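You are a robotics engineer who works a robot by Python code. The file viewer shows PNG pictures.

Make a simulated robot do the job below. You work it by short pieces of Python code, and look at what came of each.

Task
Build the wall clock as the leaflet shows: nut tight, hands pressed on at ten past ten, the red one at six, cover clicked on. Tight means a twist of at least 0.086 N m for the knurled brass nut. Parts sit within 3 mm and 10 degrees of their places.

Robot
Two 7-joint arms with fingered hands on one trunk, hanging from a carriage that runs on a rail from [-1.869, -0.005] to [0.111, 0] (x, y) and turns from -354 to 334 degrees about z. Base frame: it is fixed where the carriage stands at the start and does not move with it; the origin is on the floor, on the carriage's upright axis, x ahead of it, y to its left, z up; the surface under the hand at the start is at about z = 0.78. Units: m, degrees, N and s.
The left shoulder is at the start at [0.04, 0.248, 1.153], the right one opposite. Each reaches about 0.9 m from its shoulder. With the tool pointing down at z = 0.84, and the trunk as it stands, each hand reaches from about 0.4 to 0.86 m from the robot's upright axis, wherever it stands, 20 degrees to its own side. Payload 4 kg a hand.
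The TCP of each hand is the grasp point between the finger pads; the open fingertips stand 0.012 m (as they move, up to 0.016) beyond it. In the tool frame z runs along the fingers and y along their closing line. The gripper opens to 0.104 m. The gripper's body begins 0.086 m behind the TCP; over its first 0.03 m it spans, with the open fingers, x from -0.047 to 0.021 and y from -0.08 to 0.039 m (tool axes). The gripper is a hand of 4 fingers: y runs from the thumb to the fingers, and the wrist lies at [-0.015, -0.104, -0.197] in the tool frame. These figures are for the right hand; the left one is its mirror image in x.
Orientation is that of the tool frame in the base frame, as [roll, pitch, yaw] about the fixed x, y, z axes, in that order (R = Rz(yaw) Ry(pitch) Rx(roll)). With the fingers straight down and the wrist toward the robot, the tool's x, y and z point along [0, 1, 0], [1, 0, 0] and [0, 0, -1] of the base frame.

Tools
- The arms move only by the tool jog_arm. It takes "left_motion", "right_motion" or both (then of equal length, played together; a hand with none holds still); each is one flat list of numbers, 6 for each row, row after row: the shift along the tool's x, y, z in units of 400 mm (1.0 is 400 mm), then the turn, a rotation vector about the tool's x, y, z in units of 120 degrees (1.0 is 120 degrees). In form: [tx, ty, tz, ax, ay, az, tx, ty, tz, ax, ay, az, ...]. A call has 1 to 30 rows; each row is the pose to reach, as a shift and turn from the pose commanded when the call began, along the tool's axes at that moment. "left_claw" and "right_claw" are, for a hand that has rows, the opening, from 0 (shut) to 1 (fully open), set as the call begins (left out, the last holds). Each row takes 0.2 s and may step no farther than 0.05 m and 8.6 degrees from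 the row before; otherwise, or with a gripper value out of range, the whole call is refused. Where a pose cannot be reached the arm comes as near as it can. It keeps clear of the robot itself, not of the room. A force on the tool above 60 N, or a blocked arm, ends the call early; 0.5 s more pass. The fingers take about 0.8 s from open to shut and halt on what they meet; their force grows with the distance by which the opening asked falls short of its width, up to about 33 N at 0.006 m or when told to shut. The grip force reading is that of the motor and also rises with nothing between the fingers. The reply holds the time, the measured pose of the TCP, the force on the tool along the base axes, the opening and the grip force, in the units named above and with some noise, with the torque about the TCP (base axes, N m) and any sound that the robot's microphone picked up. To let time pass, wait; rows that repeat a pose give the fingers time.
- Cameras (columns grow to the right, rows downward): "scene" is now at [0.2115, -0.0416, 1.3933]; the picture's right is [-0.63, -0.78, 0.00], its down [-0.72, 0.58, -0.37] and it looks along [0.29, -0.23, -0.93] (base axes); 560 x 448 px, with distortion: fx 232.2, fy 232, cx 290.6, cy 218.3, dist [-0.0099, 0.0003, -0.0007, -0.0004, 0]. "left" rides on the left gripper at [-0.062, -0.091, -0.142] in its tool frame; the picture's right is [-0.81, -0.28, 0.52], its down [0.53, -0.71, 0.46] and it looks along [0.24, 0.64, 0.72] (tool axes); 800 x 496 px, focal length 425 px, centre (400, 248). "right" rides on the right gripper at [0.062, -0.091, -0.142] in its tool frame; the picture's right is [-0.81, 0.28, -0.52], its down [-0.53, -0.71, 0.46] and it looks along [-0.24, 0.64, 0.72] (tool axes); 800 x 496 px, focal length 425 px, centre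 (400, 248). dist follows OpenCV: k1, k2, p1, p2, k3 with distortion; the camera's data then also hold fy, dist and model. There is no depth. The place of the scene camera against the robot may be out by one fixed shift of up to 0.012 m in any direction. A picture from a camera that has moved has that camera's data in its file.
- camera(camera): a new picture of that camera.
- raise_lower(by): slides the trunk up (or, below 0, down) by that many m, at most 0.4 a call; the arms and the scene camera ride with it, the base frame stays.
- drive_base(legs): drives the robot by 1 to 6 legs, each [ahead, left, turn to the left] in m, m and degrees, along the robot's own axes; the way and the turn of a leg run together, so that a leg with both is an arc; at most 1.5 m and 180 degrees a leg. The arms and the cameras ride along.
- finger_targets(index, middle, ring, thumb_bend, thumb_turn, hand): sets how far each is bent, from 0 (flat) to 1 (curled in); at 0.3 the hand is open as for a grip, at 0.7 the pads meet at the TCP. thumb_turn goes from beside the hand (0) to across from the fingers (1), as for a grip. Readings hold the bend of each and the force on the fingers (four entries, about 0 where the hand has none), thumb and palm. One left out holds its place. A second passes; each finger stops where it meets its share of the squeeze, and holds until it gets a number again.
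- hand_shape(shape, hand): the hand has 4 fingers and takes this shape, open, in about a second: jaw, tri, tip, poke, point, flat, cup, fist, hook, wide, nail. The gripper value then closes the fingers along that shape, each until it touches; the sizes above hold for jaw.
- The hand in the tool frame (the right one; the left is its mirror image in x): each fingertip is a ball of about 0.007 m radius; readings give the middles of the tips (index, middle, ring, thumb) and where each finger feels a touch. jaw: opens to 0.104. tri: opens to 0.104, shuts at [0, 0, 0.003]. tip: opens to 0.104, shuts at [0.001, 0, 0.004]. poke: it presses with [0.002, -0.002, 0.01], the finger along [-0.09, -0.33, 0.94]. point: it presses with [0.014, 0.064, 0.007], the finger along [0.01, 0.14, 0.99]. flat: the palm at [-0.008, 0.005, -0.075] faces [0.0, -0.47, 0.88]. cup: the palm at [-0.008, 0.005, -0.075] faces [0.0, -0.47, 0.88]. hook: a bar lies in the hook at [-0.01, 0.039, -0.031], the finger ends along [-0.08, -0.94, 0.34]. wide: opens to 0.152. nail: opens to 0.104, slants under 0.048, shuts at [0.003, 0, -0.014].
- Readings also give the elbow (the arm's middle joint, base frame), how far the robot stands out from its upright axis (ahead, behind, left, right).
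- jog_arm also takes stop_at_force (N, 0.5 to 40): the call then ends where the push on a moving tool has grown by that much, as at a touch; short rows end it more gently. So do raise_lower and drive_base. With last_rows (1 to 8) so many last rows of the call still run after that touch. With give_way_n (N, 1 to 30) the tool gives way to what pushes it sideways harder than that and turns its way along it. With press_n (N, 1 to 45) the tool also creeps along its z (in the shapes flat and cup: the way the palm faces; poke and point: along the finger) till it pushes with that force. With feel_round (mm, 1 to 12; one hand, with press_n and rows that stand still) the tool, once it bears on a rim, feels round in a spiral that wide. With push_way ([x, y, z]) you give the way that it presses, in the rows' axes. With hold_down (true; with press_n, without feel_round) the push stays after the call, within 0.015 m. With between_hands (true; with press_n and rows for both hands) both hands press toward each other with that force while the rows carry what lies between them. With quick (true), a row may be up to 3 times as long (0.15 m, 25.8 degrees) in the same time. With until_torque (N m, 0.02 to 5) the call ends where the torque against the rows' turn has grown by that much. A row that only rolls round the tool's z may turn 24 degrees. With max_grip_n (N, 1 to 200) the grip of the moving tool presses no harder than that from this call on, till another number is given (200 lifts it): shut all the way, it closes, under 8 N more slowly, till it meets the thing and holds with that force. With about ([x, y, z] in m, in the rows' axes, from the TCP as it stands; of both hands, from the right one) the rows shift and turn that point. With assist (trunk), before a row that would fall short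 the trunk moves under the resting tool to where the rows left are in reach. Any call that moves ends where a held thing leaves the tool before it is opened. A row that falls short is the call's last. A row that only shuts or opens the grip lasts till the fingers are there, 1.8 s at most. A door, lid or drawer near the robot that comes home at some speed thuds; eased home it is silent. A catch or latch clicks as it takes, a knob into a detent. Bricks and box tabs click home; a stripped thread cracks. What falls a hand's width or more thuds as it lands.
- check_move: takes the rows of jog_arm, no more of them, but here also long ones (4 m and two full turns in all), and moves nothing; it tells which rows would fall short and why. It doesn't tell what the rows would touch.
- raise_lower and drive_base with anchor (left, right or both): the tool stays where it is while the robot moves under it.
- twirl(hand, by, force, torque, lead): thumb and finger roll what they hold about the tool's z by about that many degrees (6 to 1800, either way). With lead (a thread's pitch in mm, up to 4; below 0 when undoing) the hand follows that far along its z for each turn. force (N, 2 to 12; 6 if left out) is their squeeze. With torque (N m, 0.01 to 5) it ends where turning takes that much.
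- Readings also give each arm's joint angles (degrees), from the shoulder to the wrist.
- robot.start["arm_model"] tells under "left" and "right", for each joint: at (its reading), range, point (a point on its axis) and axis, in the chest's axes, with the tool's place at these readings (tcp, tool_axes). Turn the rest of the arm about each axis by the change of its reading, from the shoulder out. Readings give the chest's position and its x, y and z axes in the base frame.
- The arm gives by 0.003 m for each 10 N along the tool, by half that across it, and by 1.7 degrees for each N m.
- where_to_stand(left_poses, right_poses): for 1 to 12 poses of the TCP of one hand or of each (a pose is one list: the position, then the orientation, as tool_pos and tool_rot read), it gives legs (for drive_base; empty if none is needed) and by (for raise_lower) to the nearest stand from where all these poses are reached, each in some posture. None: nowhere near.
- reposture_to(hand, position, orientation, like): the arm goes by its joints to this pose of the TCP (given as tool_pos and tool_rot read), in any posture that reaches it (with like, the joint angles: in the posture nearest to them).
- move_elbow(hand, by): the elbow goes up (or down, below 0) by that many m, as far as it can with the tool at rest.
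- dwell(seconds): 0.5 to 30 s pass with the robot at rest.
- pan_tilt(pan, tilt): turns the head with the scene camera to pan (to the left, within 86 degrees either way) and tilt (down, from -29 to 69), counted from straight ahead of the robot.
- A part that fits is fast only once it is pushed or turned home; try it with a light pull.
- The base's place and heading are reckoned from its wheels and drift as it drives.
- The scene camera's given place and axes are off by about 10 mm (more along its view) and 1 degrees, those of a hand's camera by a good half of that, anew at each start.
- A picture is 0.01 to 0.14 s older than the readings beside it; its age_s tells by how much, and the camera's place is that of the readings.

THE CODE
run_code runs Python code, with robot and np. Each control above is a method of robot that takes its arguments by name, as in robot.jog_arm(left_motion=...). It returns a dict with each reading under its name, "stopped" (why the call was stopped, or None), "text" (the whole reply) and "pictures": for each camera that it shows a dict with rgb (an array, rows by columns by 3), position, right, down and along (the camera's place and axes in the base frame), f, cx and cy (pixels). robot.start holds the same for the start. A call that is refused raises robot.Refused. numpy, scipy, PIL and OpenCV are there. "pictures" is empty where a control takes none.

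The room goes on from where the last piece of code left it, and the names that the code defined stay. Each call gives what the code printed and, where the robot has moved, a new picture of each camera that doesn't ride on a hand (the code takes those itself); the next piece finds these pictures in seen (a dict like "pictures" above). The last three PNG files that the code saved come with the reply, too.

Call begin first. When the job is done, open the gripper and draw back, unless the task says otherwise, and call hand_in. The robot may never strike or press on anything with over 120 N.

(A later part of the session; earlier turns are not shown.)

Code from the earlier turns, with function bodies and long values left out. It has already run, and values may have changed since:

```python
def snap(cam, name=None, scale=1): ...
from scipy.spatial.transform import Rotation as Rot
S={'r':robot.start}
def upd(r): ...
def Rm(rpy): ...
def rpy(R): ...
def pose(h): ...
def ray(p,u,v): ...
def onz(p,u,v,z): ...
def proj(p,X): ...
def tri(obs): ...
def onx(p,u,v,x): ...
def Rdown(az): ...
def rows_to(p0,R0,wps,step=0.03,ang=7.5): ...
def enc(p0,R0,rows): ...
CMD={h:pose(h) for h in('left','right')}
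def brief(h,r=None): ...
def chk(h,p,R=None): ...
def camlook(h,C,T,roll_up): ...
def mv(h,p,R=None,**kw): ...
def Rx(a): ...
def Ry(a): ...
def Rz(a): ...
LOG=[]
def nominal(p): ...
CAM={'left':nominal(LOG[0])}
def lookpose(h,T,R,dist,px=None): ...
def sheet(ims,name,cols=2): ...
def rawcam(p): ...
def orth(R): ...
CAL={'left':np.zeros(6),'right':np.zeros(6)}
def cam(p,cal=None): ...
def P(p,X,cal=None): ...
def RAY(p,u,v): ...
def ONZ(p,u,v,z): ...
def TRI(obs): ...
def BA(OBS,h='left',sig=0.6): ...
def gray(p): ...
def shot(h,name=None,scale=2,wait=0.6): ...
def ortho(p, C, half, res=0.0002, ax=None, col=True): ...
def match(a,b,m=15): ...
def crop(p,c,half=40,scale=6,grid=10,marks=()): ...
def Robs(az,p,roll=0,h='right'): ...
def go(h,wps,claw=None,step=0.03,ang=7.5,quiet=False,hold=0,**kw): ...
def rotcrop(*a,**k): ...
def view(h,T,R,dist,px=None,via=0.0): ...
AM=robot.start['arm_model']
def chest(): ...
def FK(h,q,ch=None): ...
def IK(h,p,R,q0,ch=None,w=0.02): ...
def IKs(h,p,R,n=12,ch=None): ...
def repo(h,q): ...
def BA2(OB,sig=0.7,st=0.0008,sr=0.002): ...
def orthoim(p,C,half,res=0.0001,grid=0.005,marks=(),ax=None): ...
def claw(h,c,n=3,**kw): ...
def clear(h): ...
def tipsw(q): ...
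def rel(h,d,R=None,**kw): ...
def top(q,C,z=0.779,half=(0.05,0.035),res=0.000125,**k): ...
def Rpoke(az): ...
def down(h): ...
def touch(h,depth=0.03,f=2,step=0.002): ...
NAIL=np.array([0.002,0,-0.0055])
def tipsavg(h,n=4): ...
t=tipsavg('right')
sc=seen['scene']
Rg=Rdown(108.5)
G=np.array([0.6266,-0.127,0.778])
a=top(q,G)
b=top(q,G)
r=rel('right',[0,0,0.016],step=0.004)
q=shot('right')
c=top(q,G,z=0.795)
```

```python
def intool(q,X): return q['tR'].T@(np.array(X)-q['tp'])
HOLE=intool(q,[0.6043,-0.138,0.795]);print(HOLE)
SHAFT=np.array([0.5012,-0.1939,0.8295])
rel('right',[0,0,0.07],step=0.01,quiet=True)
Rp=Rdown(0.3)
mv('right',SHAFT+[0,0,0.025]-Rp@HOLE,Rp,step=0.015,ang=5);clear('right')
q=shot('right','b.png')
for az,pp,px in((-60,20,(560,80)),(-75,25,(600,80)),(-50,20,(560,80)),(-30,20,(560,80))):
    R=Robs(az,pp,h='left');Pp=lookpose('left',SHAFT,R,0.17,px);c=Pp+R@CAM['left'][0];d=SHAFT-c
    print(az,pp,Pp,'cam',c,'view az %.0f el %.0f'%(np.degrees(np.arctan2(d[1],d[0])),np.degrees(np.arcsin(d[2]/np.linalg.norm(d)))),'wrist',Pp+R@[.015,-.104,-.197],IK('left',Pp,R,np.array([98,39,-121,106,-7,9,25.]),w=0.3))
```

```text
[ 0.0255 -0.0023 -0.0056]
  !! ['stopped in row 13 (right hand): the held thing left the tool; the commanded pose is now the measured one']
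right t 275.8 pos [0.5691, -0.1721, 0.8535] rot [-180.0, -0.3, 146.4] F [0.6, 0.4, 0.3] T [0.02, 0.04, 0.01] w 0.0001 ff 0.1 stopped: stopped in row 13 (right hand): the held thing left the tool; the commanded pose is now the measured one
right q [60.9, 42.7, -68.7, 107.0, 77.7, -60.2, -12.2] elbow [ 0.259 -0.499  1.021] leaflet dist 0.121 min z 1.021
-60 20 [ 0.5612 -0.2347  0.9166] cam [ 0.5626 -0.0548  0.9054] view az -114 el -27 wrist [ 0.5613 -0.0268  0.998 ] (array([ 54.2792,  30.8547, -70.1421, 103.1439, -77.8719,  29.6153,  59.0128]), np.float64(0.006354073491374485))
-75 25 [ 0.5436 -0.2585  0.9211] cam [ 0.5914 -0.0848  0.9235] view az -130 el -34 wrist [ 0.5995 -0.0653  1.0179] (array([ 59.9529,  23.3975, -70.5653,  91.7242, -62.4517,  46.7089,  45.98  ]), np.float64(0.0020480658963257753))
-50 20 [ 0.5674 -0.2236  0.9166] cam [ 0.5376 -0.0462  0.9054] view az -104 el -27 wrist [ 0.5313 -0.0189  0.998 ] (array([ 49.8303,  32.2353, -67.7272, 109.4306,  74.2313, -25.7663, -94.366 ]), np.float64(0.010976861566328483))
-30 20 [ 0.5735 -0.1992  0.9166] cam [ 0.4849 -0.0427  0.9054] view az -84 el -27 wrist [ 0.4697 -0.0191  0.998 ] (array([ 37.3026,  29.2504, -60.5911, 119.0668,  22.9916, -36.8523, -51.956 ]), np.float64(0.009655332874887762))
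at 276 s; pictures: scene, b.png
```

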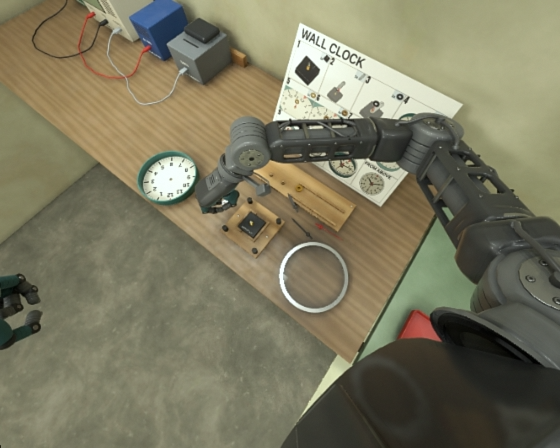

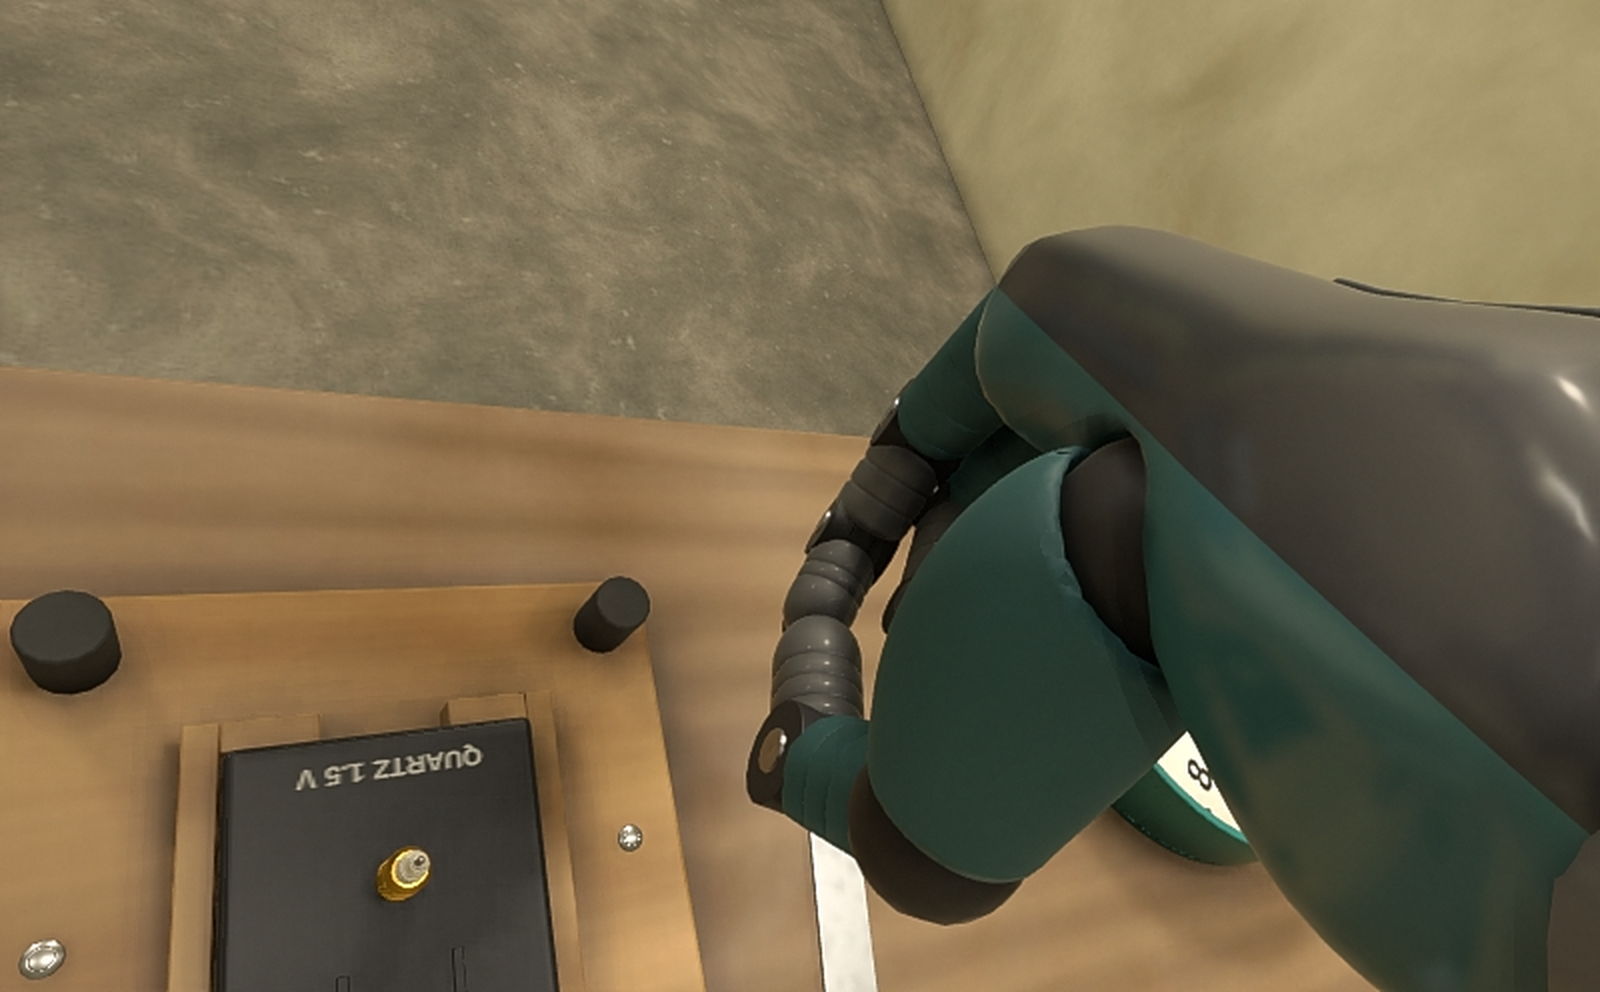

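```python
claw('right',0.26)
mv('right',[0.63,-0.27,0.87],Rdown(20),step=0.02)
q=shot('right','b.png');top(q,[0.6,-0.22],half=(0.09,0.07),res=0.00018,grid=0.01).save('a.png')
```

```text
right t 279.6 pos [0.6287, -0.2724, 0.8708] rot [180.0, 0.0, 109.7] F [-0.5, -0.6, 0.3] T [-0.03, 0.02, -0.01] w 0.0272 ff 0.0 stopped: None
at 280 s; pictures: scene, b.png, a.png
```

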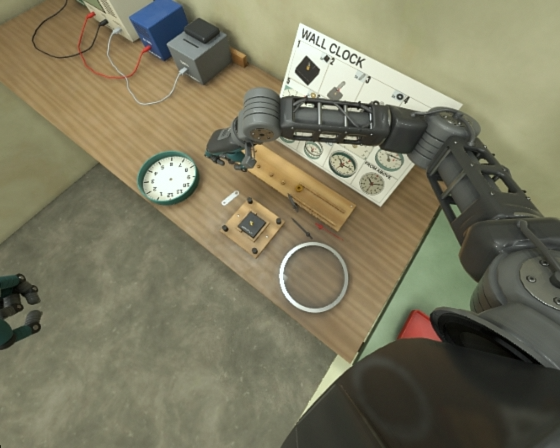

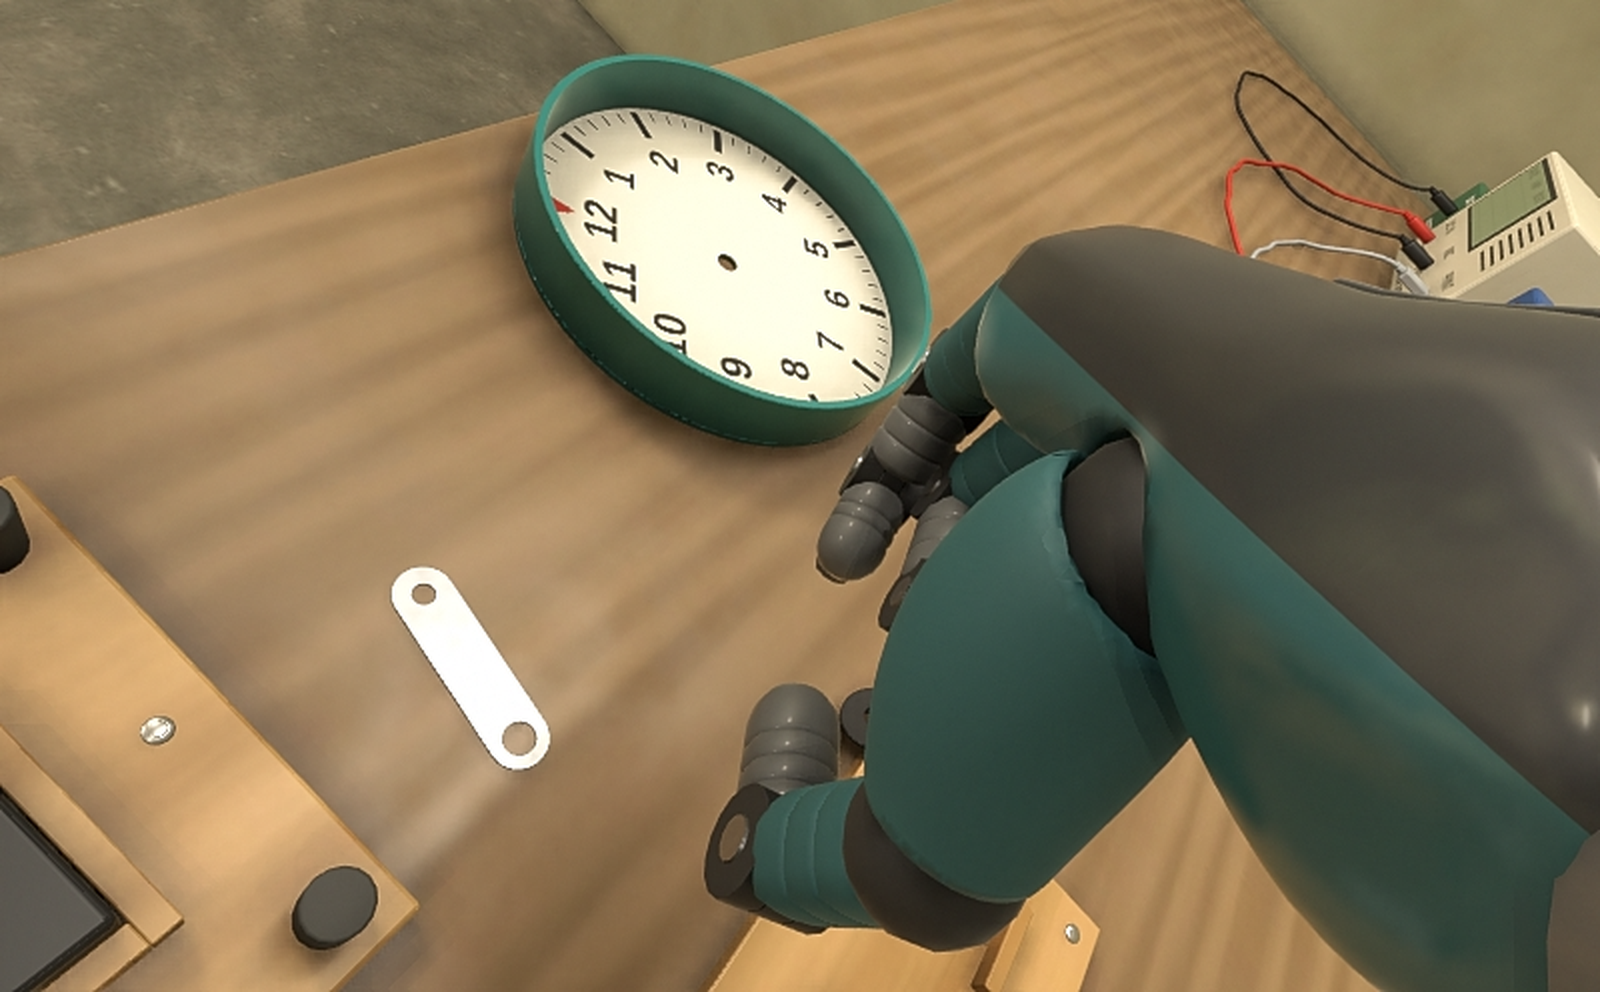

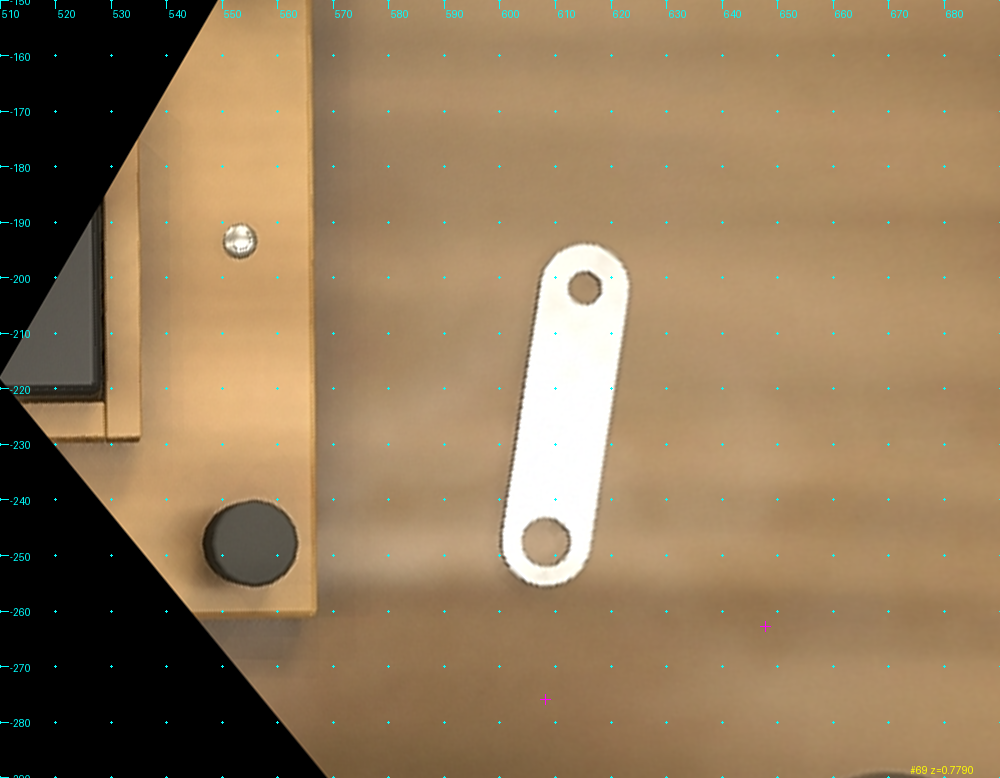

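```python
POKE=np.array([0.0025,0.0008,0.003])
def drag(h,start,path,az=0,ztop=0.779,f=3,step=0.005):
    Rp=Rpoke(az);pk=POKE*([1,1,1] if h=='right' else [-1,1,1])
    if S['r'][h+'_shape']!='poke': upd(robot.hand_shape(shape='poke',hand=h))
    s=np.array([start[0],start[1],ztop+0.008])
    mv(h,s+[0,0,0.03]-Rp@pk,Rp,step=0.02,quiet=True)
    mv(h,s+[0,0,0.007]-Rp@pk,Rp,step=0.008,quiet=True)
    q=shot(h);im=top(q,s,z=ztop)
    touch(h,0.014)
    go(h,[CMD[h]],hold=2,press_n=f,push_way=down(h),quiet=True)
    p0=CMD[h][0]
    r=go(h,[(p0+[d[0],d[1],0],None) for d in path],step=step,press_n=f,push_way=down(h))
    rel(h,[0,0,0.012],step=0.004,quiet=True);rel(h,[0,0,0.03],quiet=True)
    return im
a=drag('right',[0.6115,-0.2245],[(0.034,0.005)])
upd(robot.hand_shape(shape='nail',hand='right'));claw('right',0.26)
mv('right',[0.64,-0.235,0.83],Rdown(-9),step=0.02)
q=shot('right');b=top(q,[0.64,-0.22])
sheet([a,b],'a.png')
T=np.array([0.64,-0.22,0.782])
for az,pp,px in((-50,12,(520,70)),(-60,15,(540,80)),(-40,15,(540,80))):
    R=Robs(az,pp,h='left');Pp=lookpose('left',T,R,0.17,px);c=Pp+R@CAM['left'][0];d=T-c
    print(az,pp,Pp,'cam',c,'view az %.0f el %.0f'%(np.degrees(np.arctan2(d[1],d[0])),np.degrees(np.arcsin(d[2]/np.linalg.norm(d)))),'wrist',Pp+R@[.015,-.104,-.197])
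```

```text
!! ["stopped in row 6 (right hand): the force on the tool changed by as much as was asked; the commanded pose now lies on the row's line, as far along as the tool got"]
right t 286.4 pos [0.6098, -0.2264, 0.7906] rot [161.9, 0.1, 89.8] F [0.1, -0.2, 0.8] T [0.02, 0.01, 0.0] w 0.0 ff 0.1 stopped: True
right t 289.4 pos [0.6437, -0.2214, 0.7899] rot [161.9, 0.0, 89.9] F [-0.3, -0.7, 2.7] T [-0.02, -0.01, 0.01] w 0.0 ff 0.1 stopped: None
right t 295.0 pos [0.6382, -0.2353, 0.8278] rot [179.9, 0.1, 80.9] F [-0.1, 0.2, 0.0] T [0.01, -0.02, -0.03] w 0.0269 ff 0.0 stopped: None
-50 12 [ 0.7078 -0.2384  0.867 ] cam [ 0.68   -0.0633  0.8344] view az -104 el -18 wrist [ 0.6656 -0.0263  0.9226]
-60 15 [ 0.6996 -0.2529  0.8688] cam [ 0.7018 -0.0744  0.8442] view az -113 el -21 wrist [ 0.6964 -0.0395  0.9343]
-40 15 [ 0.7072 -0.2305  0.8688] cam [ 0.6482 -0.062   0.8442] view az -93 el -21 wrist [ 0.6313 -0.0311  0.9343]
at 296 s; pictures: scene, a.png
```

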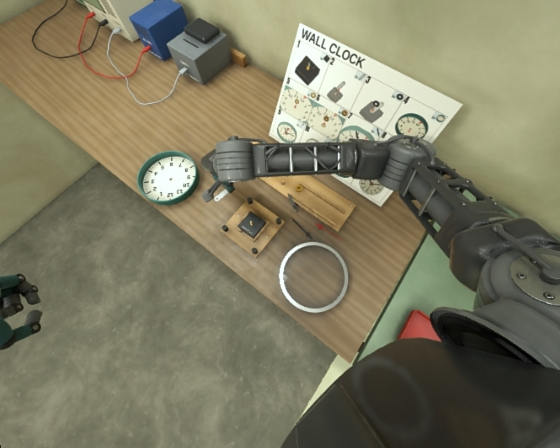

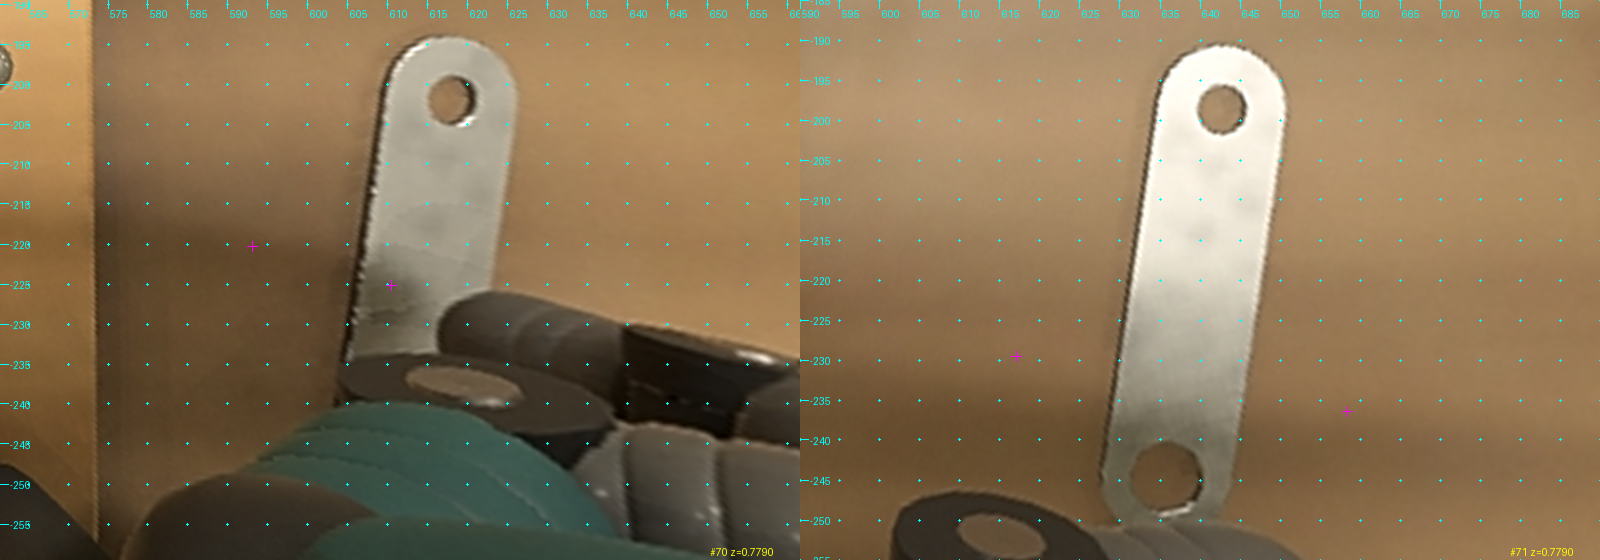

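```python
HS_=np.array([[.002,.02,-.014,.009],[.003,.045,-.02,.009],[.005,.058,-.045,.011],[.008,.04,-.075,.016],[.002,-.02,-.015,.009],[.002,-.045,-.02,.009],[0,-.056,-.05,.013],[0,-.045,-.09,.024],
 [-.012,.04,-.045,.012],[-.03,.04,-.05,.012],[-.02,.0,-.047,.016],[-.025,.025,-.085,.022],[-.012,0,-.1,.033],[-.013,-.045,-.135,.036],[-.014,-.075,-.165,.04],[-.015,-.104,-.197,.05],[.062,-.095,-.15,.025],[.035,-.1,-.17,.02]])
def spheres(h,p,R):
    s=HS_.copy()
    if h=='left':s[:,0]*=-1
    return np.c_[p+s[:,:3]@R.T,s[:,3]]
def armsph(h,q,ch=None):
    f=FK(h,q,ch);e,w,sh=f[2][3],f[2][5],f[2][1]
    return np.array([[*(w+(e-w)*s),.045] for s in np.linspace(0.15,1,7)]+[[*(e+(sh-e)*s),.06] for s in np.linspace(0,1,5)])
def sdist(A,B): return (np.linalg.norm(A[:,None,:3]-B[None,:,:3],axis=2)-A[:,None,3]-B[None,:,3]).min()
OBST={'dial':(0.795,-0.159,0.087,0.812),'cover':(0.285,-0.185,0.092,0.795),'stand':(0.501,-0.194,0.09,0.808),'shaft':(0.501,-0.194,0.006,0.83)}
def envdist(A):
    d=[np.min(np.hypot(np.maximum(0,A[:,1]+0.075),np.maximum(A[:,2]-0.778,0))-A[:,3]),np.min(np.hypot(np.maximum(0,A[:,1]+0.325),np.maximum(A[:,2]-0.80,0))-A[:,3])]
    for x,y,r_,z in OBST.values():
        d.append(np.min(np.hypot(np.maximum(0,np.hypot(A[:,0]-x,A[:,1]-y)-r_),np.maximum(0,A[:,2]-z))-A[:,3]))
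    a=np.array([-.47,.78]);b=np.array([-.65,1.02]);s=np.clip((A[:,1:3]-a)@(b-a)/((b-a)@(b-a)),0,1)
    d.append(np.min(np.hypot(np.linalg.norm(A[:,1:3]-a-s[:,None]*(b-a),axis=1),np.maximum(0,np.maximum(.24-A[:,0],A[:,0]-.68)))-A[:,3]))
    return min(d)
def truecam(h):
    c,Rc=CAMN[h];return c+Rc@CAL[h][:3],Rc@Rot.from_rotvec(CAL[h][3:]).as_matrix()
def meannom(h):
    L=[nominal(q) for q in LOG[16:] if q['h']==h];return np.median([l[0] for l in L],0),orth(np.mean([l[1] for l in L],0))
CAMN={h:meannom(h) for h in('left','right')};print(CAMN)
def findobs(h,T,vaz,vel,dist,others,top_=4,q0=None):
    T=np.array(T);a,e=np.radians([vaz,vel]);dv=np.array([np.cos(e)*np.cos(a),np.cos(e)*np.sin(a),-np.sin(e)]);C=T-dv*dist
    c,Rc=truecam(h);out=[]
    for u,v in((700,70),(600,70),(500,60),(700,200),(700,400),(600,200)):
        if h=='right':u=800-u
        dt=Rc@np.array([(u-400)/424.7,(v-248)/424.7,1]);dt/=np.linalg.norm(dt)
        R0=Rot.align_vectors([dv],[dt])[0].as_matrix()
        for roll in range(0,360,10):
            R=Rot.from_rotvec(dv*np.radians(roll)).as_matrix()@R0;p=C-R@c;A=spheres(h,p,R)
            cl=min(envdist(A),min(sdist(A,o) for o in others))
            if cl>0.015: out.append((cl,p,R,(u,v)))
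    out.sort(key=lambda x:-x[0]);res=[]
    rg=np.array(AM[h]['range'])
    for cl,p,R,px in out[:40]:
        q,err=IK(h,p,R,np.array(q0 if q0 is not None else S['r'][h+'_joint angles']),w=0.3)
        mg=np.minimum(q-rg[:,0],rg[:,1]-q).min()
        if err<2 and mg>8:
            B=armsph(h,q);c2=min(envdist(B),min(sdist(B,o) for o in others))
            if c2>0.015:
                res.append((p,R,q));print(len(res)-1,'clear %.3f arm %.3f'%(cl,c2),'tcp',p.round(3),'rpy',rpy(R).round(0),px,'q',q.round(0))
                if len(res)>=top_:break
    print('cam',C);return res
Gc=np.array([0.6392,-0.2218,0.778])
oth=[np.r_[spheres('right',Gc+[0,0,dz],Rdown(az)),armsph('right',S['r']['right_joint angles'])] for dz in(0,0.05) for az in(-9,-70)]
cand=findobs('left',Gc+[0,0,0.004],-99,12,0.16,oth,q0=[60,30,-70,103,-30,20,20])
```

```text
{'left': (array([-0.0621, -0.0906, -0.1424]), array([[-0.8105,  0.5321,  0.2448],
       [-0.2742, -0.714 ,  0.6442],
       [ 0.5176,  0.455 ,  0.7246]])), 'right': (array([ 0.0624, -0.0918, -0.1414]), array([[-0.8103, -0.5327, -0.2443],
       [ 0.2746, -0.7133,  0.6448],
       [-0.5178,  0.4553,  0.7243]]))}
cam [ 0.6637 -0.0672  0.8153]
at 296 s; pictures: none, as the robot has not moved
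```

```python
for vaz,vel,d in((-90,12,0.19),(-100,15,0.21),(-75,15,0.19)):
    print(vaz,vel,d);cand=findobs('left',Gc+[0,0,0.004],vaz,vel,d,oth,q0=[60,30,-70,103,-30,20,20],top_=3)
```

```text
-90 12 0.19
cam [ 0.6392 -0.036   0.8215]
-100 15 0.21
cam [ 0.6744 -0.022   0.8364]
-75 15 0.19
cam [ 0.5917 -0.0445  0.8312]
at 296 s; pictures: none, as the robot has not moved
```

```python
R=Robs(-40,15,h='left');Pp=lookpose('left',Gc,R,0.25,(540,80));A=spheres('left',Pp,R)
print(Pp,envdist(A),[sdist(A,o) for o in oth])
q,err=IK('left',Pp,R,np.array([60,30,-70,103,-30,20,20.]),w=0.3);print(q,err)
B=armsph('left',q);print(envdist(B),[sdist(B,o) for o in oth])
print(np.hypot(np.maximum(0,A[:,1]+0.075),np.maximum(A[:,2]-0.778,0))-A[:,3])
```

```text
[ 0.7103 -0.158   0.894 ] 0.07499830378857651 [np.float64(0.020231055210016252), np.float64(-0.028607510068600295), np.float64(0.018466844581606745), np.float64(-0.011531187702961992)]
[ 51.3226  36.3169 -66.0117  92.895  -70.9626  18.8857  48.3769] 0.0047355325740919985
0.2001555240889249 [np.float64(0.17125528553785493), np.float64(0.12274101163210836), np.float64(0.16945483875323067), np.float64(0.13137503207941847)]
[0.1087 0.1093 0.1119 0.1117 0.109  0.1103 0.116  0.1155 0.1273 0.146  0.1315 0.1402 0.1205 0.1309 0.1477 0.1657 0.1081 0.1442]
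at 296 s; pictures: none, as the robot has not moved
```

```python
oth=[np.r_[spheres('right',Gc+[0,0,dz],Rdown(az)),armsph('right',S['r']['right_joint angles'])] for dz in(0,0.05) for az in(-9,)]
cand=findobs('left',Gc+[0,0,0.004],-95,10,0.16,oth,q0=[60,30,-70,103,-30,20,20],top_=4)
print(S['r']['left_joint angles'],pose('left')[0])
```

```text
cam [ 0.6529 -0.0648  0.8098]
[129.7, 78.7, -121.2, 130.4, 76.6, -62.7, 42.9] [0.6176 0.1591 0.9986]
at 296 s; pictures: none, as the robot has not moved
```

```python
def scanobs(h,T,vaz,vel,dist,others):
    T=np.array(T);a,e=np.radians([vaz,vel]);dv=np.array([np.cos(e)*np.cos(a),np.cos(e)*np.sin(a),-np.sin(e)]);C=T-dv*dist
    c,Rc=truecam(h);out=[]
    for u,v in((740,50),(660,60),(560,60),(740,200),(740,420)):
        if h=='right':u=800-u
        dt=Rc@np.array([(u-400)/424.7,(v-248)/424.7,1]);dt/=np.linalg.norm(dt)
        R0=Rot.align_vectors([dv],[dt])[0].as_matrix()
        for roll in range(0,360,10):
            R=Rot.from_rotvec(dv*np.radians(roll)).as_matrix()@R0;p=C-R@c;A=spheres(h,p,R)
            e1,e2=envdist(A),min(sdist(A,o) for o in others)
            out.append((min(e1,e2),p,R,(u,v),e1,e2))
    out.sort(key=lambda x:-x[0]);return out
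for vaz,vel,d in((-95,10,0.16),(-95,10,0.2),(-95,15,0.2),(-95,10,0.24)):
    o=scanobs('left',Gc+[0,0,0.004],vaz,vel,d,oth)
    for x in o[:3]: print(vaz,vel,d,'env %.3f oth %.3f'%x[4:],x[1].round(3),rpy(x[2]).round(0),x[3],IK('left',x[1],x[2],np.array([60,30,-70,103,-30,20,20.]),w=0.3))
```

```text
-95 10 0.16 env 0.011 oth 0.009 [ 0.76  -0.201  0.856] [120. -36.  23.] (740, 50) (array([ 46.6809,  21.031 , -61.1496,  67.6288,  -7.3121,  22.3241,  20.7073]), np.float64(0.001813616331133102))
-95 10 0.16 env 0.008 oth 0.006 [ 0.714 -0.221  0.874] [105.  -7.   2.] (740, 420) (array([ 54.2236,   8.3572, -67.6261,  36.2785,   3.533 ,  64.7322,  46.0345]), np.float64(0.04722085588853015))
-95 10 0.16 env 0.009 oth 0.003 [ 0.579 -0.204  0.896] [-36. -49. 152.] (660, 60) (array([ 35.4995,  25.576 , -59.4726,  82.8718, -26.5948,  48.6088, -58.0874]), np.float64(0.0027073004081412883))
-95 10 0.2 env 0.036 oth 0.031 [ 0.75  -0.164  0.883] [114. -44.  26.] (740, 50) (array([ 42.2091,  26.5061, -55.5617,  75.173 , -12.388 ,  26.638 ,  16.3618]), np.float64(0.0008940428903342599))
-95 10 0.2 env 0.038 oth 0.024 [ 0.683 -0.182  0.901] [103. -27.  -1.] (740, 420) (array([ 51.7509,  18.3051, -64.0953,  52.2951,  -5.3583,  67.7395,  35.5964]), np.float64(0.015862925351875494))
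-95 10 0.2 env 0.027 oth 0.024 [ 0.701 -0.183  0.892] [103. -17.   0.] (740, 420) (array([ 51.666 ,  16.6926, -63.7973,  48.4297,  -2.5124,  65.8129,  42.1856]), np.float64(0.017110333411776462))
-95 15 0.2 env 0.041 oth 0.023 [ 0.753 -0.172  0.883] [122. -44.  21.] (740, 50) (array([ 44.3908,  26.4622, -56.2571,  76.7672, -26.5876,  21.6374,  31.7977]), np.float64(0.0007976489789889725))
-95 15 0.2 env 0.022 oth 0.032 [ 0.766 -0.168  0.864] [127. -36.  20.] (740, 50) (array([ 46.1254,  26.0662, -57.995 ,  74.0714, -30.9643,  19.076 ,  45.4421]), np.float64(0.0008421814149020471))
-95 15 0.2 env 0.025 oth 0.022 [ 0.715 -0.191  0.886] [109.  -9.   1.] (740, 420) (array([ 52.4262,  17.2103, -63.9671,  50.1344,  -4.6787,  57.6254,  51.6297]), np.float64(0.010911070576253028))
-95 10 0.24 env 0.061 oth 0.062 [ 0.736 -0.126  0.906] [106. -53.  30.] (740, 50) (array([ 37.7323,  31.432 , -50.1996,  81.2858, -15.5654,  32.1489,  11.1101]), np.float64(0.0005565286775765562))
-95 10 0.24 env 0.076 oth 0.056 [ 0.717 -0.127  0.92 ] [ 95. -60.  37.] (740, 50) (array([ 36.4156,  32.1882, -49.8346,  83.5326, -14.3227,  35.871 ,   0.9681]), np.float64(0.0006581197120524741))
-95 10 0.24 env 0.057 oth 0.055 [ 0.709 -0.139  0.905] [107. -46.  15.] (740, 200) (array([ 42.5258,  29.879 , -54.1188,  74.146 , -16.1287,  46.9066,  21.5782]), np.float64(0.0020176474859080838))
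at 296 s; pictures: none, as the robot has not moved
```

```python
o=scanobs('left',Gc+[0,0,0.004],-95,10,0.2,oth)[0]
go('left',[(o[1]+[0,0.15,0.08],o[2]),(o[1]+[0,0.1,0.0],None),(o[1],None)]);print(S['r']['left_joint angles'])
Rg=Rdown(-8.6)
mv('right',Gc-Rg@NAIL+[0,0,0.008],Rg,step=0.008)
q=shot('right');a=top(q,Gc)
ql=shot('left','b.png')
def side(q,C,half=(0.05,0.02),res=0.000125,az=None):
    c,_=cam(q);d=np.array(C)-c;d[2]=0;d/=np.linalg.norm(d)
    if az is not None:d=np.array([np.cos(np.radians(az)),np.sin(np.radians(az)),0])
    return orthoim(q,C,half,res,ax=(np.array([d[1],-d[0],0]),np.array([0,0,1.])))
b=side(ql,Gc+[0,0,0.015],(0.05,0.035))
sheet([a,b],'a.png')
```

```text
left t 300.7 pos [0.7502, -0.1644, 0.8811] rot [113.7, -44.4, 25.7] F [-0.1, -0.1, 0.6] T [0.01, -0.02, 0.02] w 0.0089 ff 0.1 stopped: None
[30.2, 15.0, -31.7, 75.3, -53.4, 34.9, 39.9]
right t 302.5 pos [0.6391, -0.2244, 0.7809] rot [-179.9, 0.1, 81.3] F [-1.1, 0.2, -0.9] T [-0.01, -0.01, 0.0] w 0.0269 ff 0.0 stopped: None
at 304 s; pictures: scene, b.png, a.png
```

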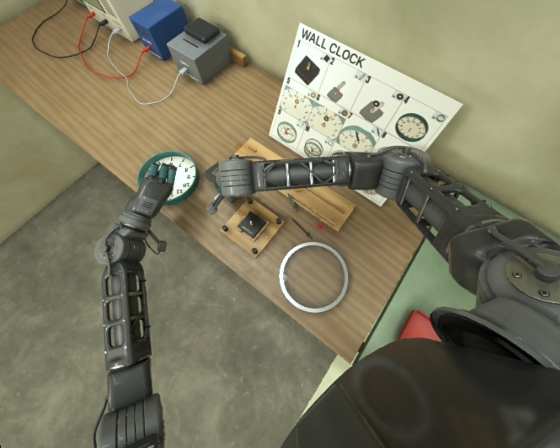

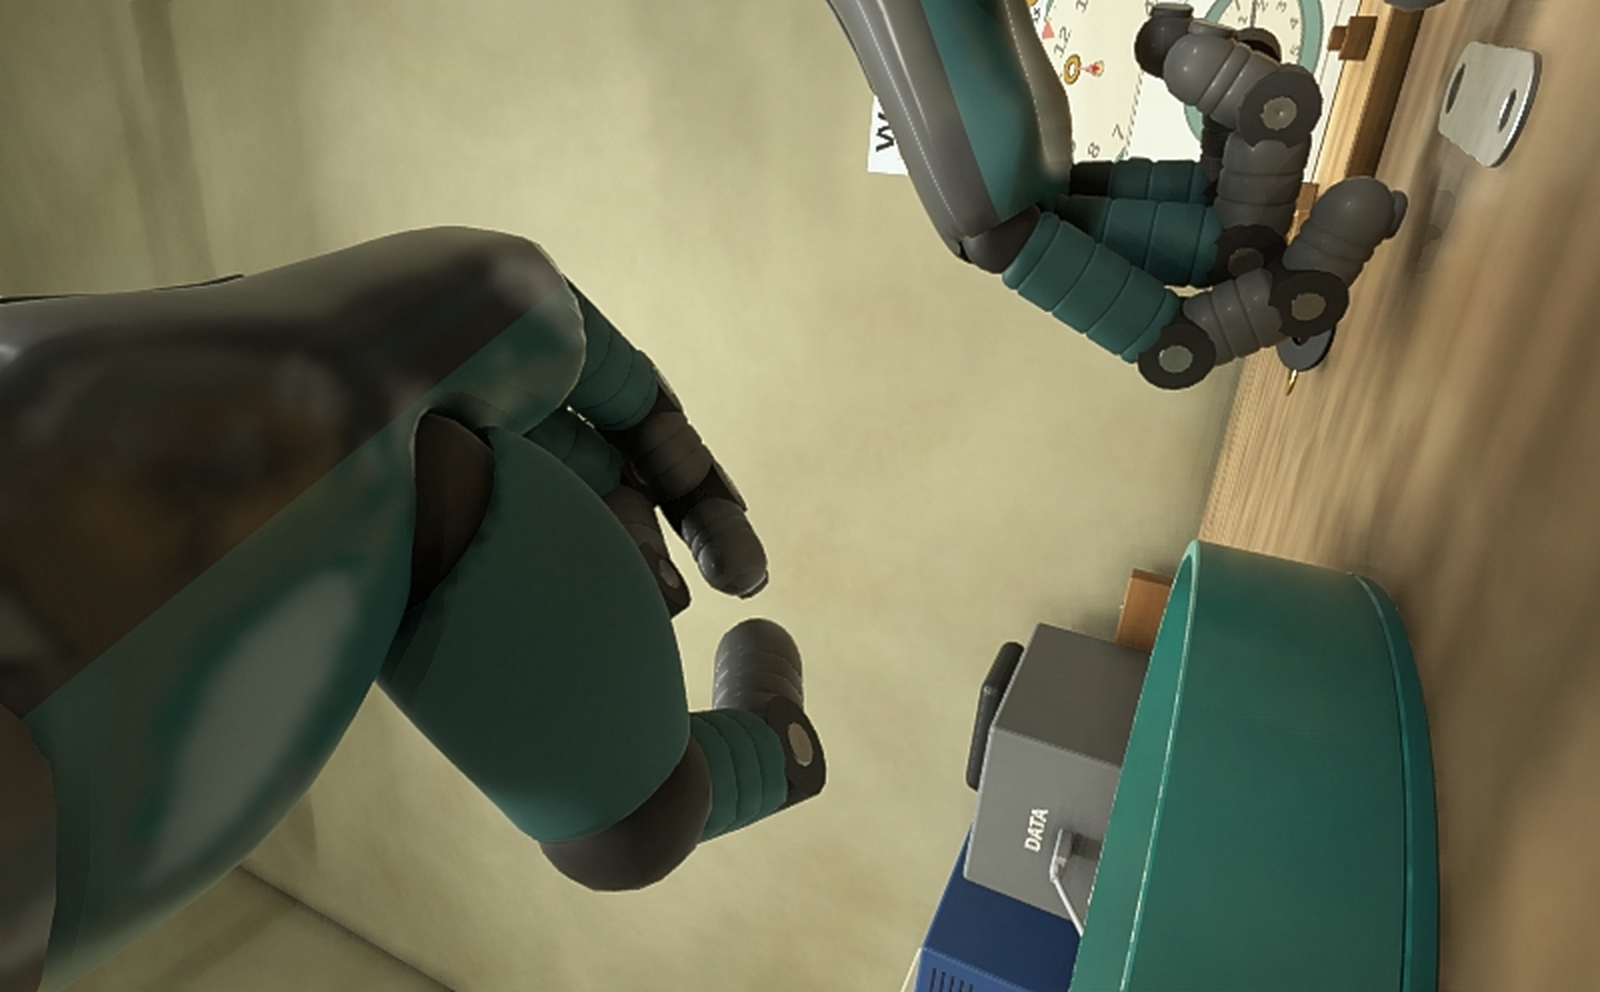

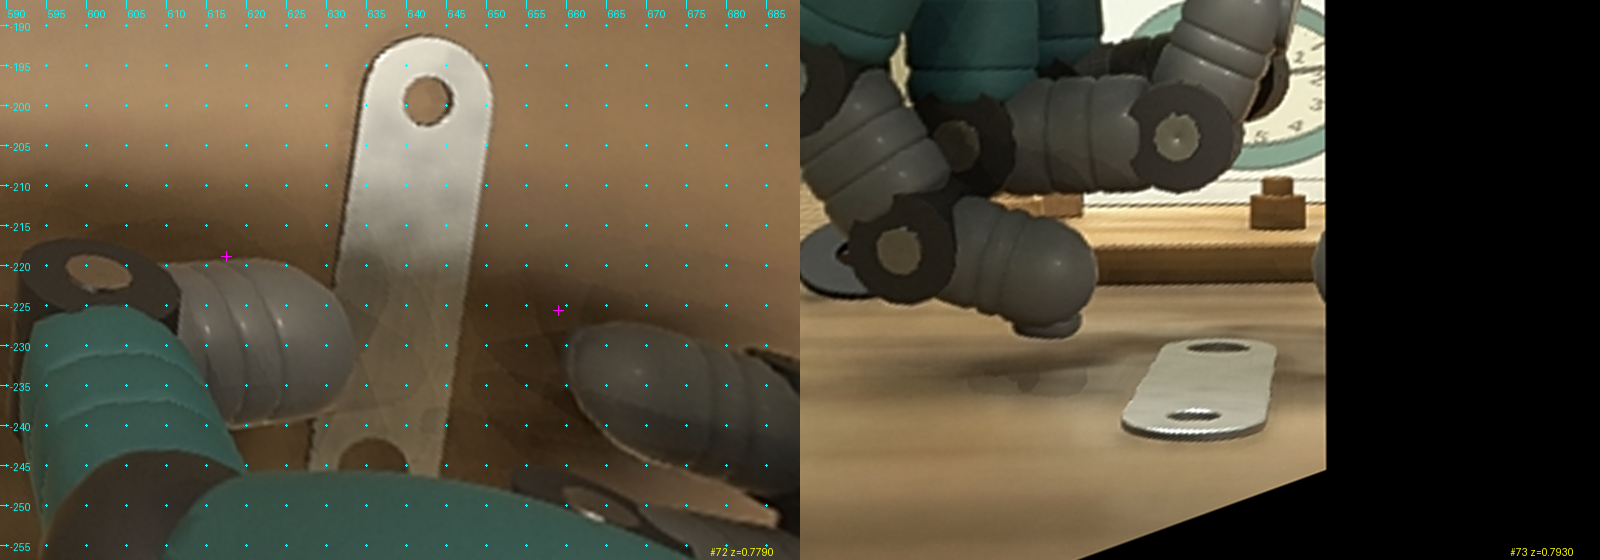

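```python
rel('left',[-0.015,0.012,0],quiet=True)
touch('right',0.014)
r=go('right',[CMD['right']],hold=2,press_n=3);print(r['right_finger forces'])
ims=[]
def sv(z=0.006,C=None):
    ql=shot('left');ims.append(side(ql,(Gc if C is None else C)+[0,0,z],(0.024,0.012),0.00006));return ql
sv()
r=go('right',[CMD['right']],claw=0.0,hold=7,press_n=3,max_grip_n=5);print(r['right_finger forces'],r['right_fingertips'])
sv()
r=rel('right',[0,0,0.004],step=0.002);print(r['right_finger forces'])
sv()
for k in range(3):
    r=upd(robot.dwell(seconds=3));print(r['right_grip_width'],r['right_finger forces'],r['stopped']);sv()
sheet(ims,'a.png')
```

```text
!! ["stopped in row 5 (right hand): the force on the tool changed by as much as was asked; the commanded pose now lies on the row's line, as far along as the tool got"]
right t 306.0 pos [0.6389, -0.2245, 0.7735] rot [-180.0, 0.1, 81.3] F [0.0, -0.1, 1.9] T [0.01, -0.04, 0.02] w 0.0265 ff 0.0 stopped: True
right t 307.0 pos [0.6389, -0.2244, 0.7735] rot [-180.0, 0.0, 81.3] F [-1.0, 0.7, 3.6] T [-0.01, -0.04, 0.01] w 0.0265 ff 0.0 stopped: None
[2.6, 0.0, 0.0, 0.0, 0.0, 0.0]
right t 310.1 pos [0.6384, -0.2244, 0.7736] rot [-180.0, 0.0, 81.3] F [-0.9, -1.2, 2.2] T [0.04, -0.05, 0.03] w 0.011 ff 5.2 stopped: None
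[8.8, 0.1, 0.1, 0.0, 6.3, 0.1] [[0.0038, 0.0089, -0.0146], [-0.0089, -0.003, -0.0562], [-0.0255, -0.0054, -0.0629], [0.0029, -0.0175, -0.0151]]
right t 311.5 pos [0.6381, -0.2241, 0.7772] rot [-179.9, 0.1, 81.3] F [-0.2, 0.5, 0.6] T [-0.02, 0.05, -0.02] w 0.0107 ff 4.9 stopped: None
[5.0, 0.0, 0.1, 0.1, 5.1, 0.0]
0.0028 [0.0, 0.0, 0.0, 0.0, 0.0, 0.0] None
0.0001 [0.0, 0.0, 0.0, 0.0, 0.0, 0.0] None
0.0001 [0.0, 0.0, 0.0, 0.0, 0.0, 0.1] None
at 323 s; pictures: scene, a.png
```

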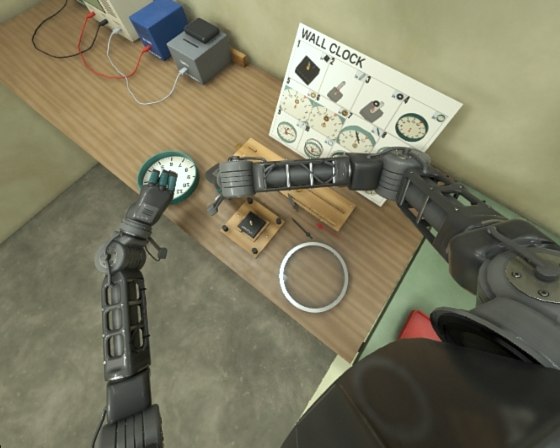

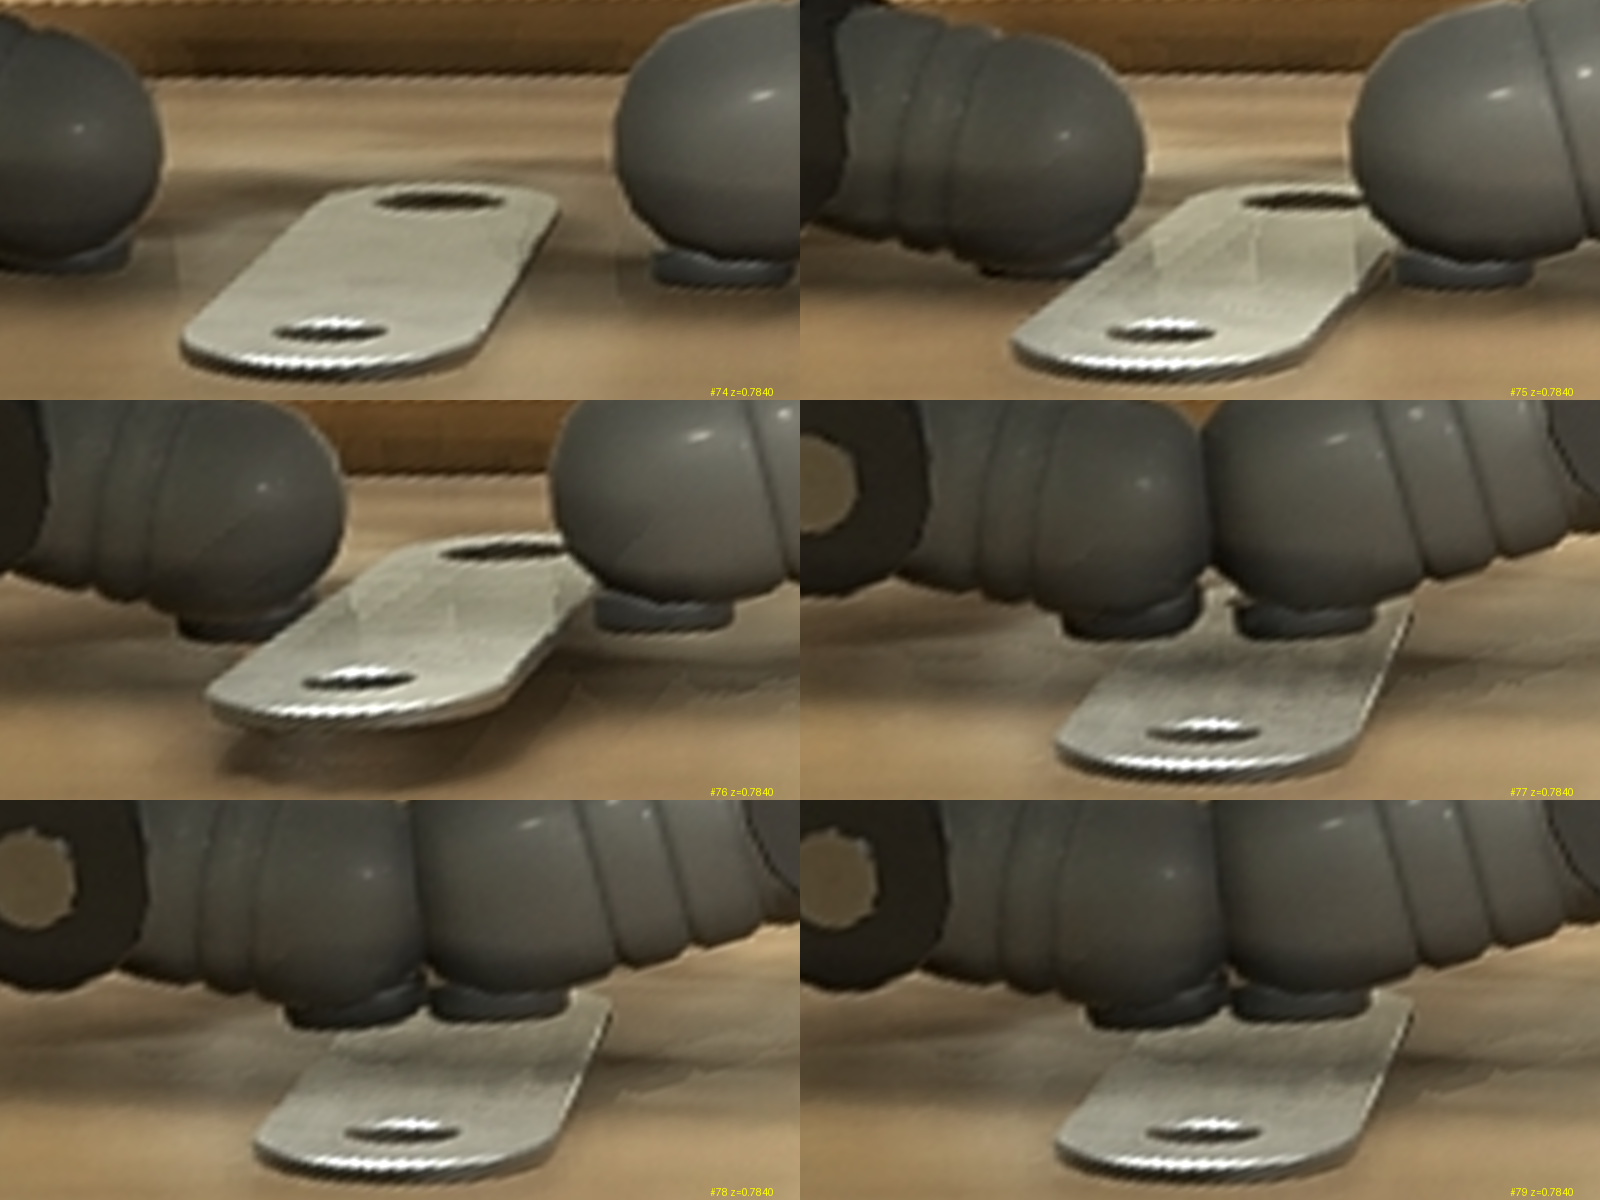

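```python
def trial(fg,fp=3,tilt=0,wait=7,n=3,Gx=None):
    global ims
    ims=[]
    Rg=Rdown(-8.6)@Rx(tilt)
    claw('right',0.22,max_grip_n=20)
    q=shot('right');ims.append(top(q,Gc,half=(0.04,0.02),res=0.0001))
    mv('right',(Gc if Gx is None else Gx)-Rg@NAIL+[0,0,0.005],Rg,step=0.004,quiet=True)
    touch('right',0.012)
    r=go('right',[CMD['right']],hold=2,press_n=fp,quiet=True);print(r['right_finger forces'])
    r=go('right',[CMD['right']],claw=0.0,hold=wait,press_n=fp,max_grip_n=fg);print(r['right_finger forces'],r['right_fingertips'])
    sv()
    r=rel('right',[0,0,0.004],step=0.002);print(r['right_finger forces'])
    sv()
    for k in range(n):
        r=upd(robot.dwell(seconds=3));print(r['right_grip_width'],r['right_finger forces'],r['stopped']);sv()
    sheet(ims,'a.png')
trial(2,wait=12,Gx=Gc+[-0.002,0,0])
```

```text
!! ["stopped in row 4 (right hand): the force on the tool changed by as much as was asked; the commanded pose now lies on the row's line, as far along as the tool got"]
right t 326.7 pos [0.6376, -0.2242, 0.7742] rot [-179.9, 0.1, 81.3] F [0.4, 0.1, 0.9] T [0.0, -0.06, 0.0] w 0.0233 ff 0.1 stopped: True
[2.8, 0.0, 0.0, 0.0, 1.1, 0.0]
right t 330.4 pos [0.6365, -0.2249, 0.7735] rot [-180.0, 0.1, 81.3] F [0.3, -0.2, 2.7] T [0.05, -0.08, 0.04] w 0.0117 ff 2.3 stopped: None
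[6.1, 0.0, 0.0, 0.0, 3.0, 0.0] [[0.0027, 0.0113, -0.0145], [-0.008, -0.0044, -0.0508], [-0.025, -0.0068, -0.0588], [0.0023, -0.0152, -0.0147]]
right t 331.8 pos [0.6369, -0.2262, 0.7765] rot [-179.9, 0.1, 81.3] F [-0.8, 0.7, 0.8] T [0.01, -0.02, -0.01] w 0.0114 ff 2.0 stopped: None
[2.3, 0.0, 0.1, 0.0, 2.4, 0.0]
0.0114 [2.4, 0.0, 0.0, 0.0, 2.4, 0.0] None
0.0114 [2.3, 0.0, 0.0, 0.0, 2.3, 0.0] None
0.0114 [2.5, 0.1, 0.0, 0.1, 2.4, 0.0] None
at 343 s; pictures: scene, a.png
```

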